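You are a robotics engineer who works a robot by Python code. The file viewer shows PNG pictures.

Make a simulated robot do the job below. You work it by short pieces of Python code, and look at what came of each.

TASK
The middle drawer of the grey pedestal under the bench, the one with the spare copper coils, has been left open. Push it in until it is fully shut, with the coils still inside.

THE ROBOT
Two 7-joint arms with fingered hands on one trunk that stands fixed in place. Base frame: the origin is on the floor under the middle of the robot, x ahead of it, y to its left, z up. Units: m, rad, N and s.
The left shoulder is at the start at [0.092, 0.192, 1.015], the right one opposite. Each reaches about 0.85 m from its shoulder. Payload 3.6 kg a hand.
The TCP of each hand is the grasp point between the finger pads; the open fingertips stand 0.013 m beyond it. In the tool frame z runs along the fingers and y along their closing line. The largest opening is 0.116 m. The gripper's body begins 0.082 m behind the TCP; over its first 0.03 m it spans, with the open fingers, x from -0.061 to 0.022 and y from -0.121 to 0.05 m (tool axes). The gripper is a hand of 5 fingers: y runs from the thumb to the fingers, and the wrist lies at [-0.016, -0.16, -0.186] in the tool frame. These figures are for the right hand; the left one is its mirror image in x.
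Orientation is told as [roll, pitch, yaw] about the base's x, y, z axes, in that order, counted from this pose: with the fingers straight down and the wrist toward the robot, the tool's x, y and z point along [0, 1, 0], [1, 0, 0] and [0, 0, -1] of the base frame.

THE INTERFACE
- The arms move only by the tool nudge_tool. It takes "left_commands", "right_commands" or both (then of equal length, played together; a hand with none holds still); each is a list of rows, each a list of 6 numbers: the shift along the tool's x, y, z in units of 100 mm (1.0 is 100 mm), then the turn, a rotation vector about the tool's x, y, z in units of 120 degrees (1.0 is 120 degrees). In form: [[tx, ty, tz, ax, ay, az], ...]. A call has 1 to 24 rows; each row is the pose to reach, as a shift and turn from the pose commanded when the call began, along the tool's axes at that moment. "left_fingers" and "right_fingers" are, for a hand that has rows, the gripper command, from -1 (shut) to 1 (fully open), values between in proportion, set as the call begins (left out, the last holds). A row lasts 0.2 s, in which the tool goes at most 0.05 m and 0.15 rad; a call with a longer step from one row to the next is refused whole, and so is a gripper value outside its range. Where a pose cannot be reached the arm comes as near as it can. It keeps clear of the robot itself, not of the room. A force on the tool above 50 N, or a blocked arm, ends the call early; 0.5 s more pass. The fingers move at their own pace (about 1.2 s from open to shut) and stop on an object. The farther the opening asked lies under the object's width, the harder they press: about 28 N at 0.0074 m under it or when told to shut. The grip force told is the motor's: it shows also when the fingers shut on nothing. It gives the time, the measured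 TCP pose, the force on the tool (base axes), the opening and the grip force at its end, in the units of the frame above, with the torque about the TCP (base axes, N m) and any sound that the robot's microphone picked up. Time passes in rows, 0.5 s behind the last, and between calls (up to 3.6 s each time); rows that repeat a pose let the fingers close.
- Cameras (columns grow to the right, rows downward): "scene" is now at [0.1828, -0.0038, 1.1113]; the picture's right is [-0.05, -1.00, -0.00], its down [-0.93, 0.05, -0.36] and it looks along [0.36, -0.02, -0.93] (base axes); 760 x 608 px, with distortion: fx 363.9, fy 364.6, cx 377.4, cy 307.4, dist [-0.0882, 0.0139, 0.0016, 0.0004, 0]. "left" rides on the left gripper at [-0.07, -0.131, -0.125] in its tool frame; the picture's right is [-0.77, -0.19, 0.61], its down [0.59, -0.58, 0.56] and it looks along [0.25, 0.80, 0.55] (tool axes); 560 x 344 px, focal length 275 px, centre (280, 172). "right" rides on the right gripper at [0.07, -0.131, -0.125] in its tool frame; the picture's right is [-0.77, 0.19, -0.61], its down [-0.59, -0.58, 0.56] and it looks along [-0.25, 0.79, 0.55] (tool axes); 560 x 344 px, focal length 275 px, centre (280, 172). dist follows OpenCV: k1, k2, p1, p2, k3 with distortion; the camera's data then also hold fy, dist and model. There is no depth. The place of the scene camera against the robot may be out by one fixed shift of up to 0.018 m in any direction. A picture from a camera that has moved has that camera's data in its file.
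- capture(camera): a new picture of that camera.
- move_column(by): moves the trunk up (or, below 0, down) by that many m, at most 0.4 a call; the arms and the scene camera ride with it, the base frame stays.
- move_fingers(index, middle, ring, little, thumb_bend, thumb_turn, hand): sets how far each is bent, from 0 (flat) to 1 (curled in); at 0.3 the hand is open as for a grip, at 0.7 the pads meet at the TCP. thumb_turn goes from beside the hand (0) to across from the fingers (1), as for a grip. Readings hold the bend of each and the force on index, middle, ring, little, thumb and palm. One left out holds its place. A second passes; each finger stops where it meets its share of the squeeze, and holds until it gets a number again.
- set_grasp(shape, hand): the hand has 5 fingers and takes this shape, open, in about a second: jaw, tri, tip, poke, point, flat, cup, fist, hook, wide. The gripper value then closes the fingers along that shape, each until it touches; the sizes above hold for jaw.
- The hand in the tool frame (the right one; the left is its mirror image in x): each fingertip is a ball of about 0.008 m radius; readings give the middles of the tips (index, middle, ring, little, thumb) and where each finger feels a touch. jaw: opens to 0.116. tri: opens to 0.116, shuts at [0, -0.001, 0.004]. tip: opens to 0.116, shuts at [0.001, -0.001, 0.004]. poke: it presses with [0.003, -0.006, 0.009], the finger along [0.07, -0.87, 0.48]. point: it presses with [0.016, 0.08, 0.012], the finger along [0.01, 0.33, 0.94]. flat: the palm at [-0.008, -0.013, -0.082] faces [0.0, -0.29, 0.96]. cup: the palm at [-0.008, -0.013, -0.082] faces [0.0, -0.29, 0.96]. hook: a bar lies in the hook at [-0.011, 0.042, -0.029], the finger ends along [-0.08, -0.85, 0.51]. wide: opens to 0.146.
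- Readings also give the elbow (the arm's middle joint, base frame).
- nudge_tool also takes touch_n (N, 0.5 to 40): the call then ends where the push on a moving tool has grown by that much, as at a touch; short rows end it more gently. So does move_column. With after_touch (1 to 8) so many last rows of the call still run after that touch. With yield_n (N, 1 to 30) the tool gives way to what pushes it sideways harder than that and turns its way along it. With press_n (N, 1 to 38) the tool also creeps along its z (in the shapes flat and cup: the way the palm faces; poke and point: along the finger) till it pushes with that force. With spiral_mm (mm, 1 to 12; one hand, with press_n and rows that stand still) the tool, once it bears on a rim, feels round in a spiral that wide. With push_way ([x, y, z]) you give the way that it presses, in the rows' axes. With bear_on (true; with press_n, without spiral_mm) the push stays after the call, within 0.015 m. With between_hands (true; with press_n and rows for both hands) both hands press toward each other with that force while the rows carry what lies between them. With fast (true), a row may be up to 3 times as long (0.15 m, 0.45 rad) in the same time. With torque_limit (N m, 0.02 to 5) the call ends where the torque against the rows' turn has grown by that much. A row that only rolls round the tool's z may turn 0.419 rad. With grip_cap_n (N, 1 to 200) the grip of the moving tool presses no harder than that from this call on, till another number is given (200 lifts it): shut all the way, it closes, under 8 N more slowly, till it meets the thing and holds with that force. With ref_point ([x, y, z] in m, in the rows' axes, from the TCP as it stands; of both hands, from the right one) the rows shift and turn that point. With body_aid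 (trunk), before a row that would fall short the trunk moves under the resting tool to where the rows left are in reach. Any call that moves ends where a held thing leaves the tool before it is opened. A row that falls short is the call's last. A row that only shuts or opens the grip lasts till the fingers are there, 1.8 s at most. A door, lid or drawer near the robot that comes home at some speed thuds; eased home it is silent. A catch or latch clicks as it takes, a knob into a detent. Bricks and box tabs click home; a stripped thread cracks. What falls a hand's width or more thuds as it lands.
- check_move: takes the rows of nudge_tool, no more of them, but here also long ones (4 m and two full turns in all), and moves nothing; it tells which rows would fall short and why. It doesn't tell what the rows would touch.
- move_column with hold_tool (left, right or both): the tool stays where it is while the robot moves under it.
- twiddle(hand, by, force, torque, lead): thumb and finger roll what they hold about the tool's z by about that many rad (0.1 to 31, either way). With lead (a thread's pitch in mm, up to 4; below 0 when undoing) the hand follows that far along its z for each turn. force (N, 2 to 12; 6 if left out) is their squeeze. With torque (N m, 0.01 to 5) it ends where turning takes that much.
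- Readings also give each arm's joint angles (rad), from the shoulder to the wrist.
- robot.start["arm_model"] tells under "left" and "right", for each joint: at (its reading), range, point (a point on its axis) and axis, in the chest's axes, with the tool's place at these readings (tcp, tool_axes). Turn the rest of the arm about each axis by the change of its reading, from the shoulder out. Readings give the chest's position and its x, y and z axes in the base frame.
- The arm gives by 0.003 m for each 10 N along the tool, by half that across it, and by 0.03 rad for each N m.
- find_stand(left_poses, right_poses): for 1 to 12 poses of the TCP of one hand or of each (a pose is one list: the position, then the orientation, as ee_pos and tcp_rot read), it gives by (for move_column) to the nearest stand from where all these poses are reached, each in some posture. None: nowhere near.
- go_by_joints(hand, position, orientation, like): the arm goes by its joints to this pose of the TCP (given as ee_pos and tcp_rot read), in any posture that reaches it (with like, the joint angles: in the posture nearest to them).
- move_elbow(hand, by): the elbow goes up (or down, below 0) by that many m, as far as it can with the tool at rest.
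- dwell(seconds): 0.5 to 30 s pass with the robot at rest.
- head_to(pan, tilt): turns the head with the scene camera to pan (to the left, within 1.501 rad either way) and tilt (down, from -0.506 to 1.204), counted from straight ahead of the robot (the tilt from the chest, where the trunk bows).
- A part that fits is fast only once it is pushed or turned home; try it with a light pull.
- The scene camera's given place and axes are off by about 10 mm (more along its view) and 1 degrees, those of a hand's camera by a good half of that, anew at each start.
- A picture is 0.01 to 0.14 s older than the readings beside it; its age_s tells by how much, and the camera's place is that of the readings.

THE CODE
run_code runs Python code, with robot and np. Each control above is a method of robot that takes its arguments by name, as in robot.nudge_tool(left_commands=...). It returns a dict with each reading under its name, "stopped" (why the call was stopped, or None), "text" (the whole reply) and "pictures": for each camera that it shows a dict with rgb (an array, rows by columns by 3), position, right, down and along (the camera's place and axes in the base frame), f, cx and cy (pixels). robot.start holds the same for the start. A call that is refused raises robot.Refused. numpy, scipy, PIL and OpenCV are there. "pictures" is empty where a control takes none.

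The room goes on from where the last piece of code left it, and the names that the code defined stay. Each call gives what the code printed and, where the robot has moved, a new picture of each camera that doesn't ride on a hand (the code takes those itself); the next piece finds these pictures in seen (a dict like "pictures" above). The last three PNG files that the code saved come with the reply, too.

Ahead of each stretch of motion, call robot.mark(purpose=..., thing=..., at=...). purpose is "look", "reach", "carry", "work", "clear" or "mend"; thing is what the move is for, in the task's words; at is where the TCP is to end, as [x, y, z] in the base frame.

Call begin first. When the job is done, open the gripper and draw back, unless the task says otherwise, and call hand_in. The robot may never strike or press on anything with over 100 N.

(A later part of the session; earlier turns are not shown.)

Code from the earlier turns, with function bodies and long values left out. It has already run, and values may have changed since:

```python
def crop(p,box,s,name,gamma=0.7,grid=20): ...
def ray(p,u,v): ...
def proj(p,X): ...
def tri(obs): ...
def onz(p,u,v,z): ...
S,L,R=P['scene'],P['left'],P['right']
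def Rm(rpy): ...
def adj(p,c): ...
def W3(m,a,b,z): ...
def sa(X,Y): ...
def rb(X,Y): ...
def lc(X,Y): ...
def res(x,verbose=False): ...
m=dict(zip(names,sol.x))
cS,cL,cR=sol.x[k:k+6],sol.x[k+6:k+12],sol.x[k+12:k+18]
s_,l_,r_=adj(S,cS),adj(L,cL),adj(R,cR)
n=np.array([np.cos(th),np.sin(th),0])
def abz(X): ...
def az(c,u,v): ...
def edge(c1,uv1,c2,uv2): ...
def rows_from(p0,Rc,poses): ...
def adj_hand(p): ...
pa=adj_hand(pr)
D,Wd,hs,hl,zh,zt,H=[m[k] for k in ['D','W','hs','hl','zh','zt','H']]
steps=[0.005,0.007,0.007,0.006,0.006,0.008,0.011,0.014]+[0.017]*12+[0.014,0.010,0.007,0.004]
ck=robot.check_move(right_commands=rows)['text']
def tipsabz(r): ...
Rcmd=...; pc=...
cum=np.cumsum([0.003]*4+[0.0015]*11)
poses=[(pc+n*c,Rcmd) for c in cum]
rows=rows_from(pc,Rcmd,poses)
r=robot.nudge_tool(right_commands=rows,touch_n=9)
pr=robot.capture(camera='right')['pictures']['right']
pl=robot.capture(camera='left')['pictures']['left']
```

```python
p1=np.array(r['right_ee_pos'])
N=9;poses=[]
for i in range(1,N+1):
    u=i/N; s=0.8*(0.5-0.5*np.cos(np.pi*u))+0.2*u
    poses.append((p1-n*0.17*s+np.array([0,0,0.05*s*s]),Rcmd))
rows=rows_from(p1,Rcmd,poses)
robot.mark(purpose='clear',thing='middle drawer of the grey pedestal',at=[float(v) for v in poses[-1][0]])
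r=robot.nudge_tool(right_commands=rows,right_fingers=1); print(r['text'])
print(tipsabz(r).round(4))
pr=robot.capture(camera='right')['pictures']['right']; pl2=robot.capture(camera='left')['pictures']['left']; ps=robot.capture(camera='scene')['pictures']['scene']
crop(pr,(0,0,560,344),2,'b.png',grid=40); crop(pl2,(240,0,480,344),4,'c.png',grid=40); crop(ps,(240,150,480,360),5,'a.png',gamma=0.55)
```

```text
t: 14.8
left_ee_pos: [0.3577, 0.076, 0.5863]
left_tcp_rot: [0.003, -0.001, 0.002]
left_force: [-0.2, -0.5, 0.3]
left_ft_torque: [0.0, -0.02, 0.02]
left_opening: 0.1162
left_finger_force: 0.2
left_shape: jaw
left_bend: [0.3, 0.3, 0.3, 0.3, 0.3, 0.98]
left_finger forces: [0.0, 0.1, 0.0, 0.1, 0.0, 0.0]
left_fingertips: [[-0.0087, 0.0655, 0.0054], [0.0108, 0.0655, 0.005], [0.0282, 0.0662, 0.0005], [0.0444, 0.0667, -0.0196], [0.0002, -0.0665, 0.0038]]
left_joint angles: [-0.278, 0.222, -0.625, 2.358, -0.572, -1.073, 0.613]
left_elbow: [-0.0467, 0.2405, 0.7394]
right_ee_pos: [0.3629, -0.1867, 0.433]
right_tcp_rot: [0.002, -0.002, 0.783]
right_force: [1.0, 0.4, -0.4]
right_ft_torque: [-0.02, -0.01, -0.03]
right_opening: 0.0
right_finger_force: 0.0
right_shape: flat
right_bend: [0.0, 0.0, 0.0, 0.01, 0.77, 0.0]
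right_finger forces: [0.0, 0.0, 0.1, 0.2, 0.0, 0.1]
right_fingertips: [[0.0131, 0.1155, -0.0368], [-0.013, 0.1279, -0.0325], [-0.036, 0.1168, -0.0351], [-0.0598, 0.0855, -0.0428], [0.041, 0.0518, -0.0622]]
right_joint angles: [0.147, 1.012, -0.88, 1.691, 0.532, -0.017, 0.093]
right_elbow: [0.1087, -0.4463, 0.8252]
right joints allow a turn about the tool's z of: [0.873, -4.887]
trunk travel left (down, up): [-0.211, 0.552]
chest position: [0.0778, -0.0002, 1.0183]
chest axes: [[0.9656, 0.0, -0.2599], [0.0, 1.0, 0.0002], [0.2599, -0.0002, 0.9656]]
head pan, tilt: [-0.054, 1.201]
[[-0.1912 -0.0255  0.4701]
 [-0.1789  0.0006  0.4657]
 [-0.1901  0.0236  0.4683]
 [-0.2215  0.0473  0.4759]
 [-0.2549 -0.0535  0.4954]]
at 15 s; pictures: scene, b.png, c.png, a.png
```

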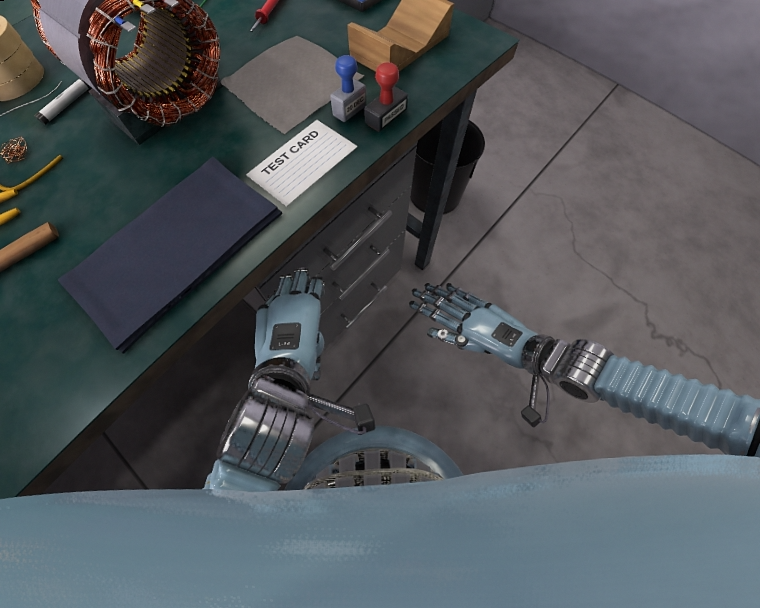

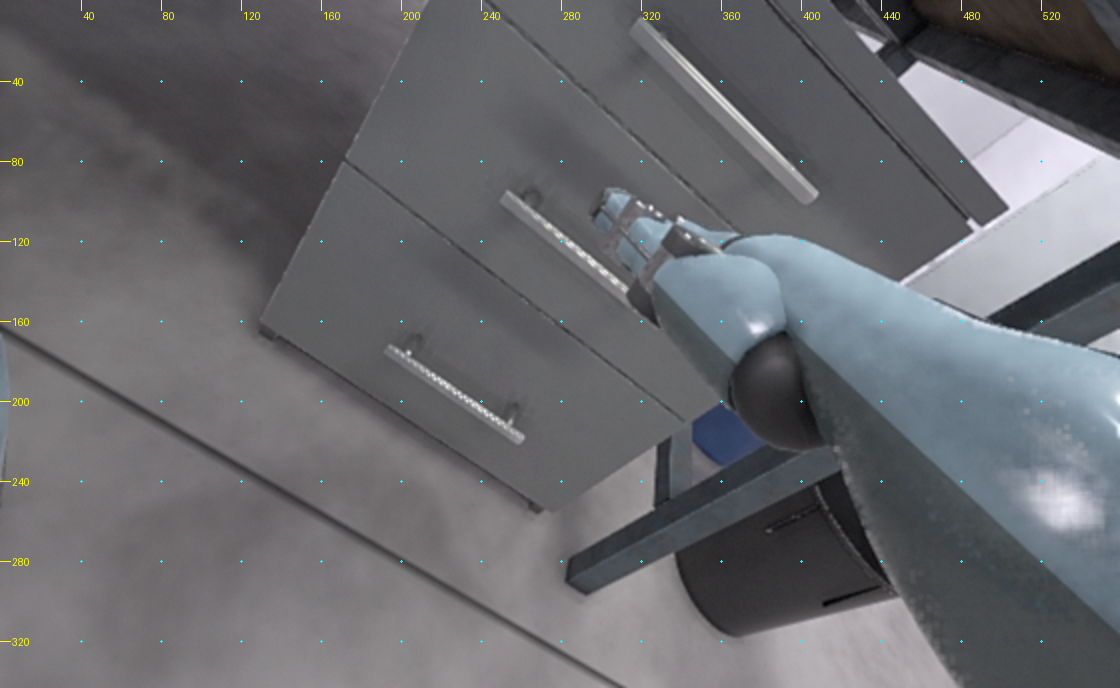

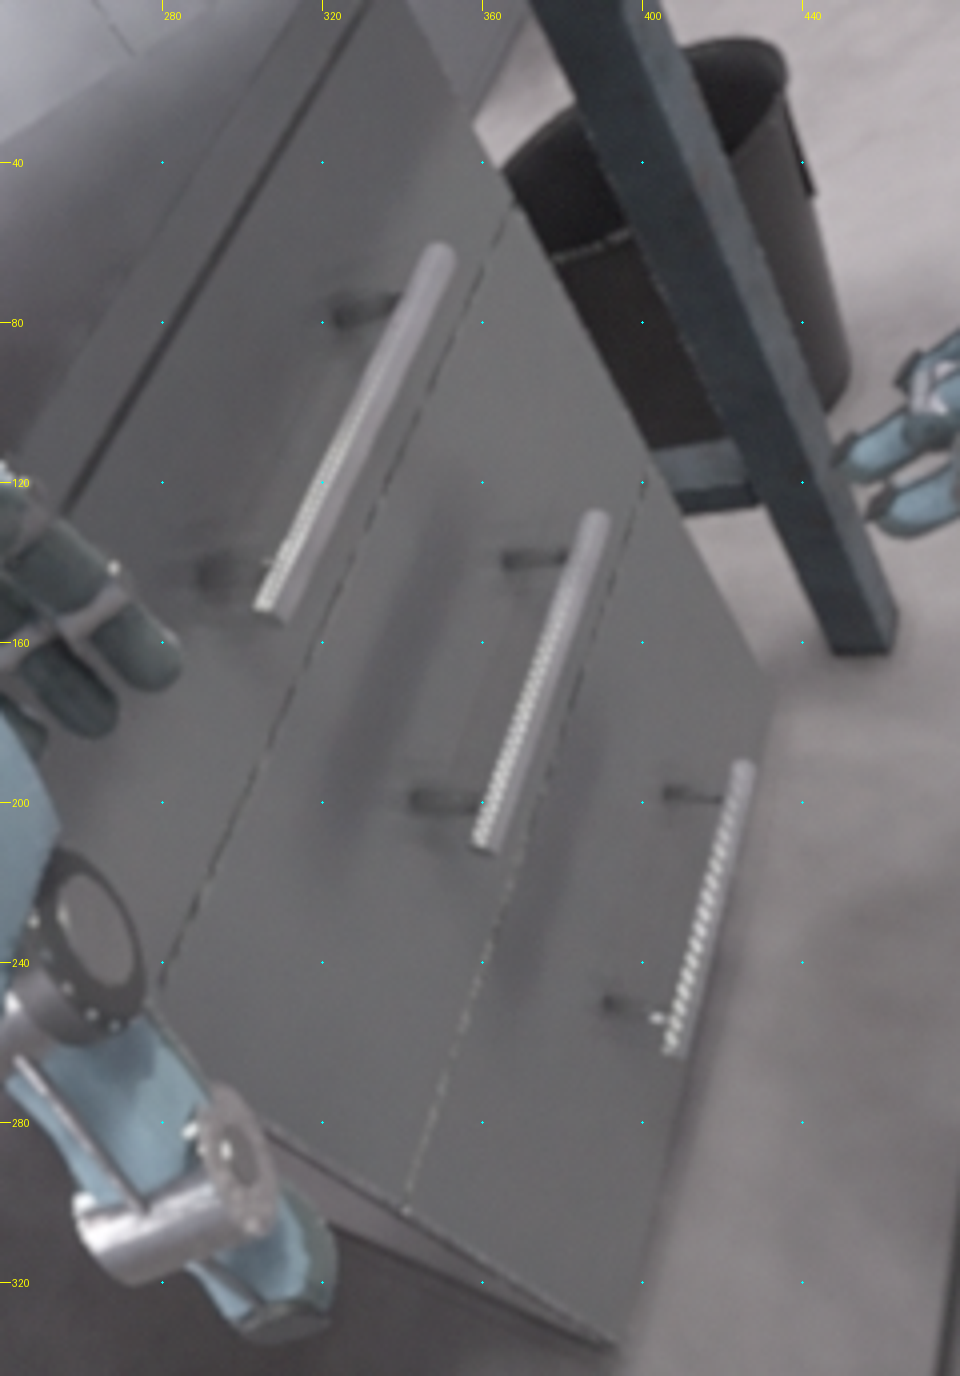

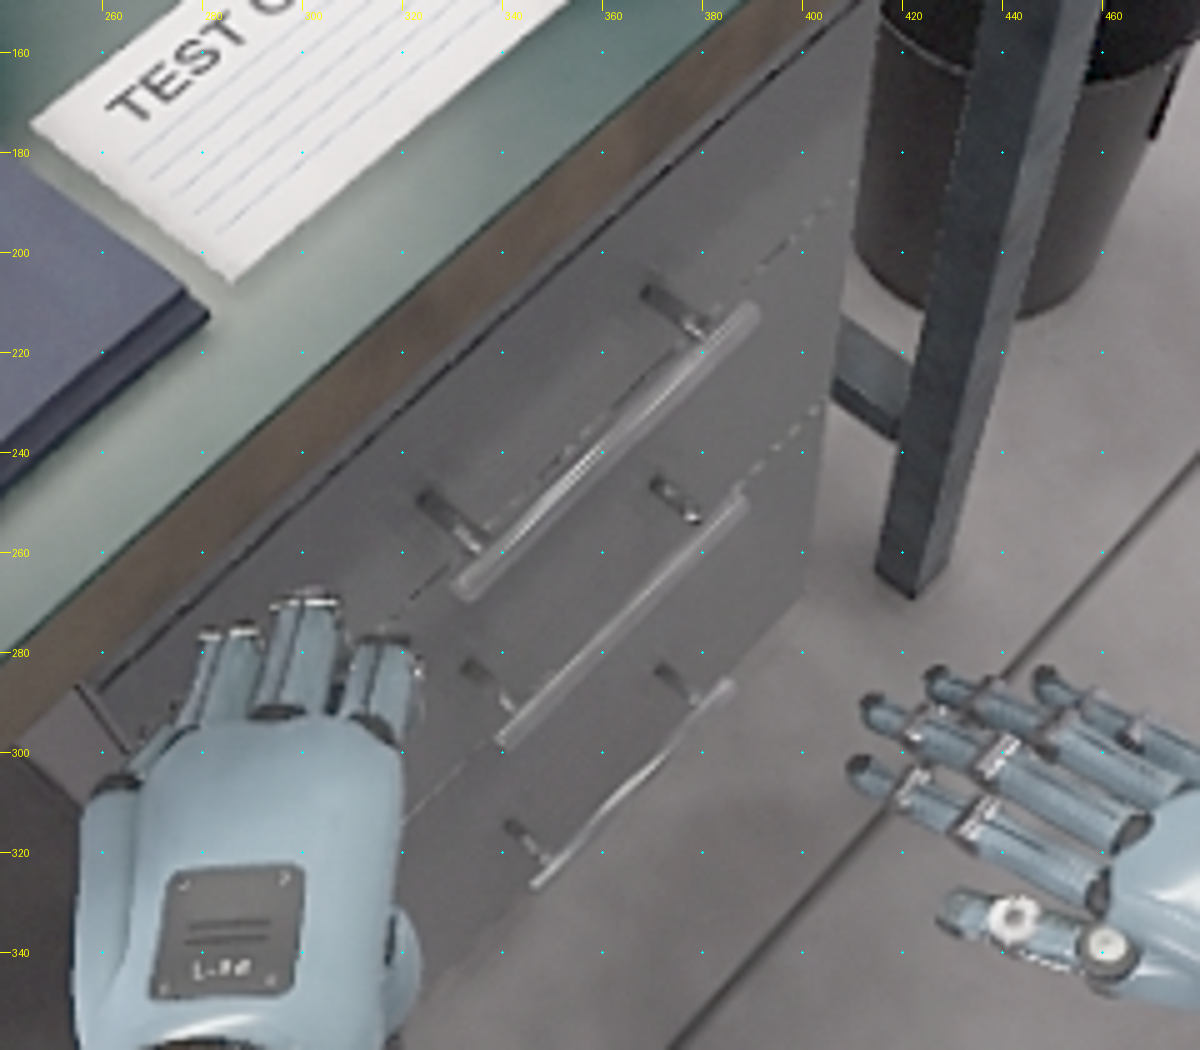

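Request:
hand_in()

```text
Handed in.
```

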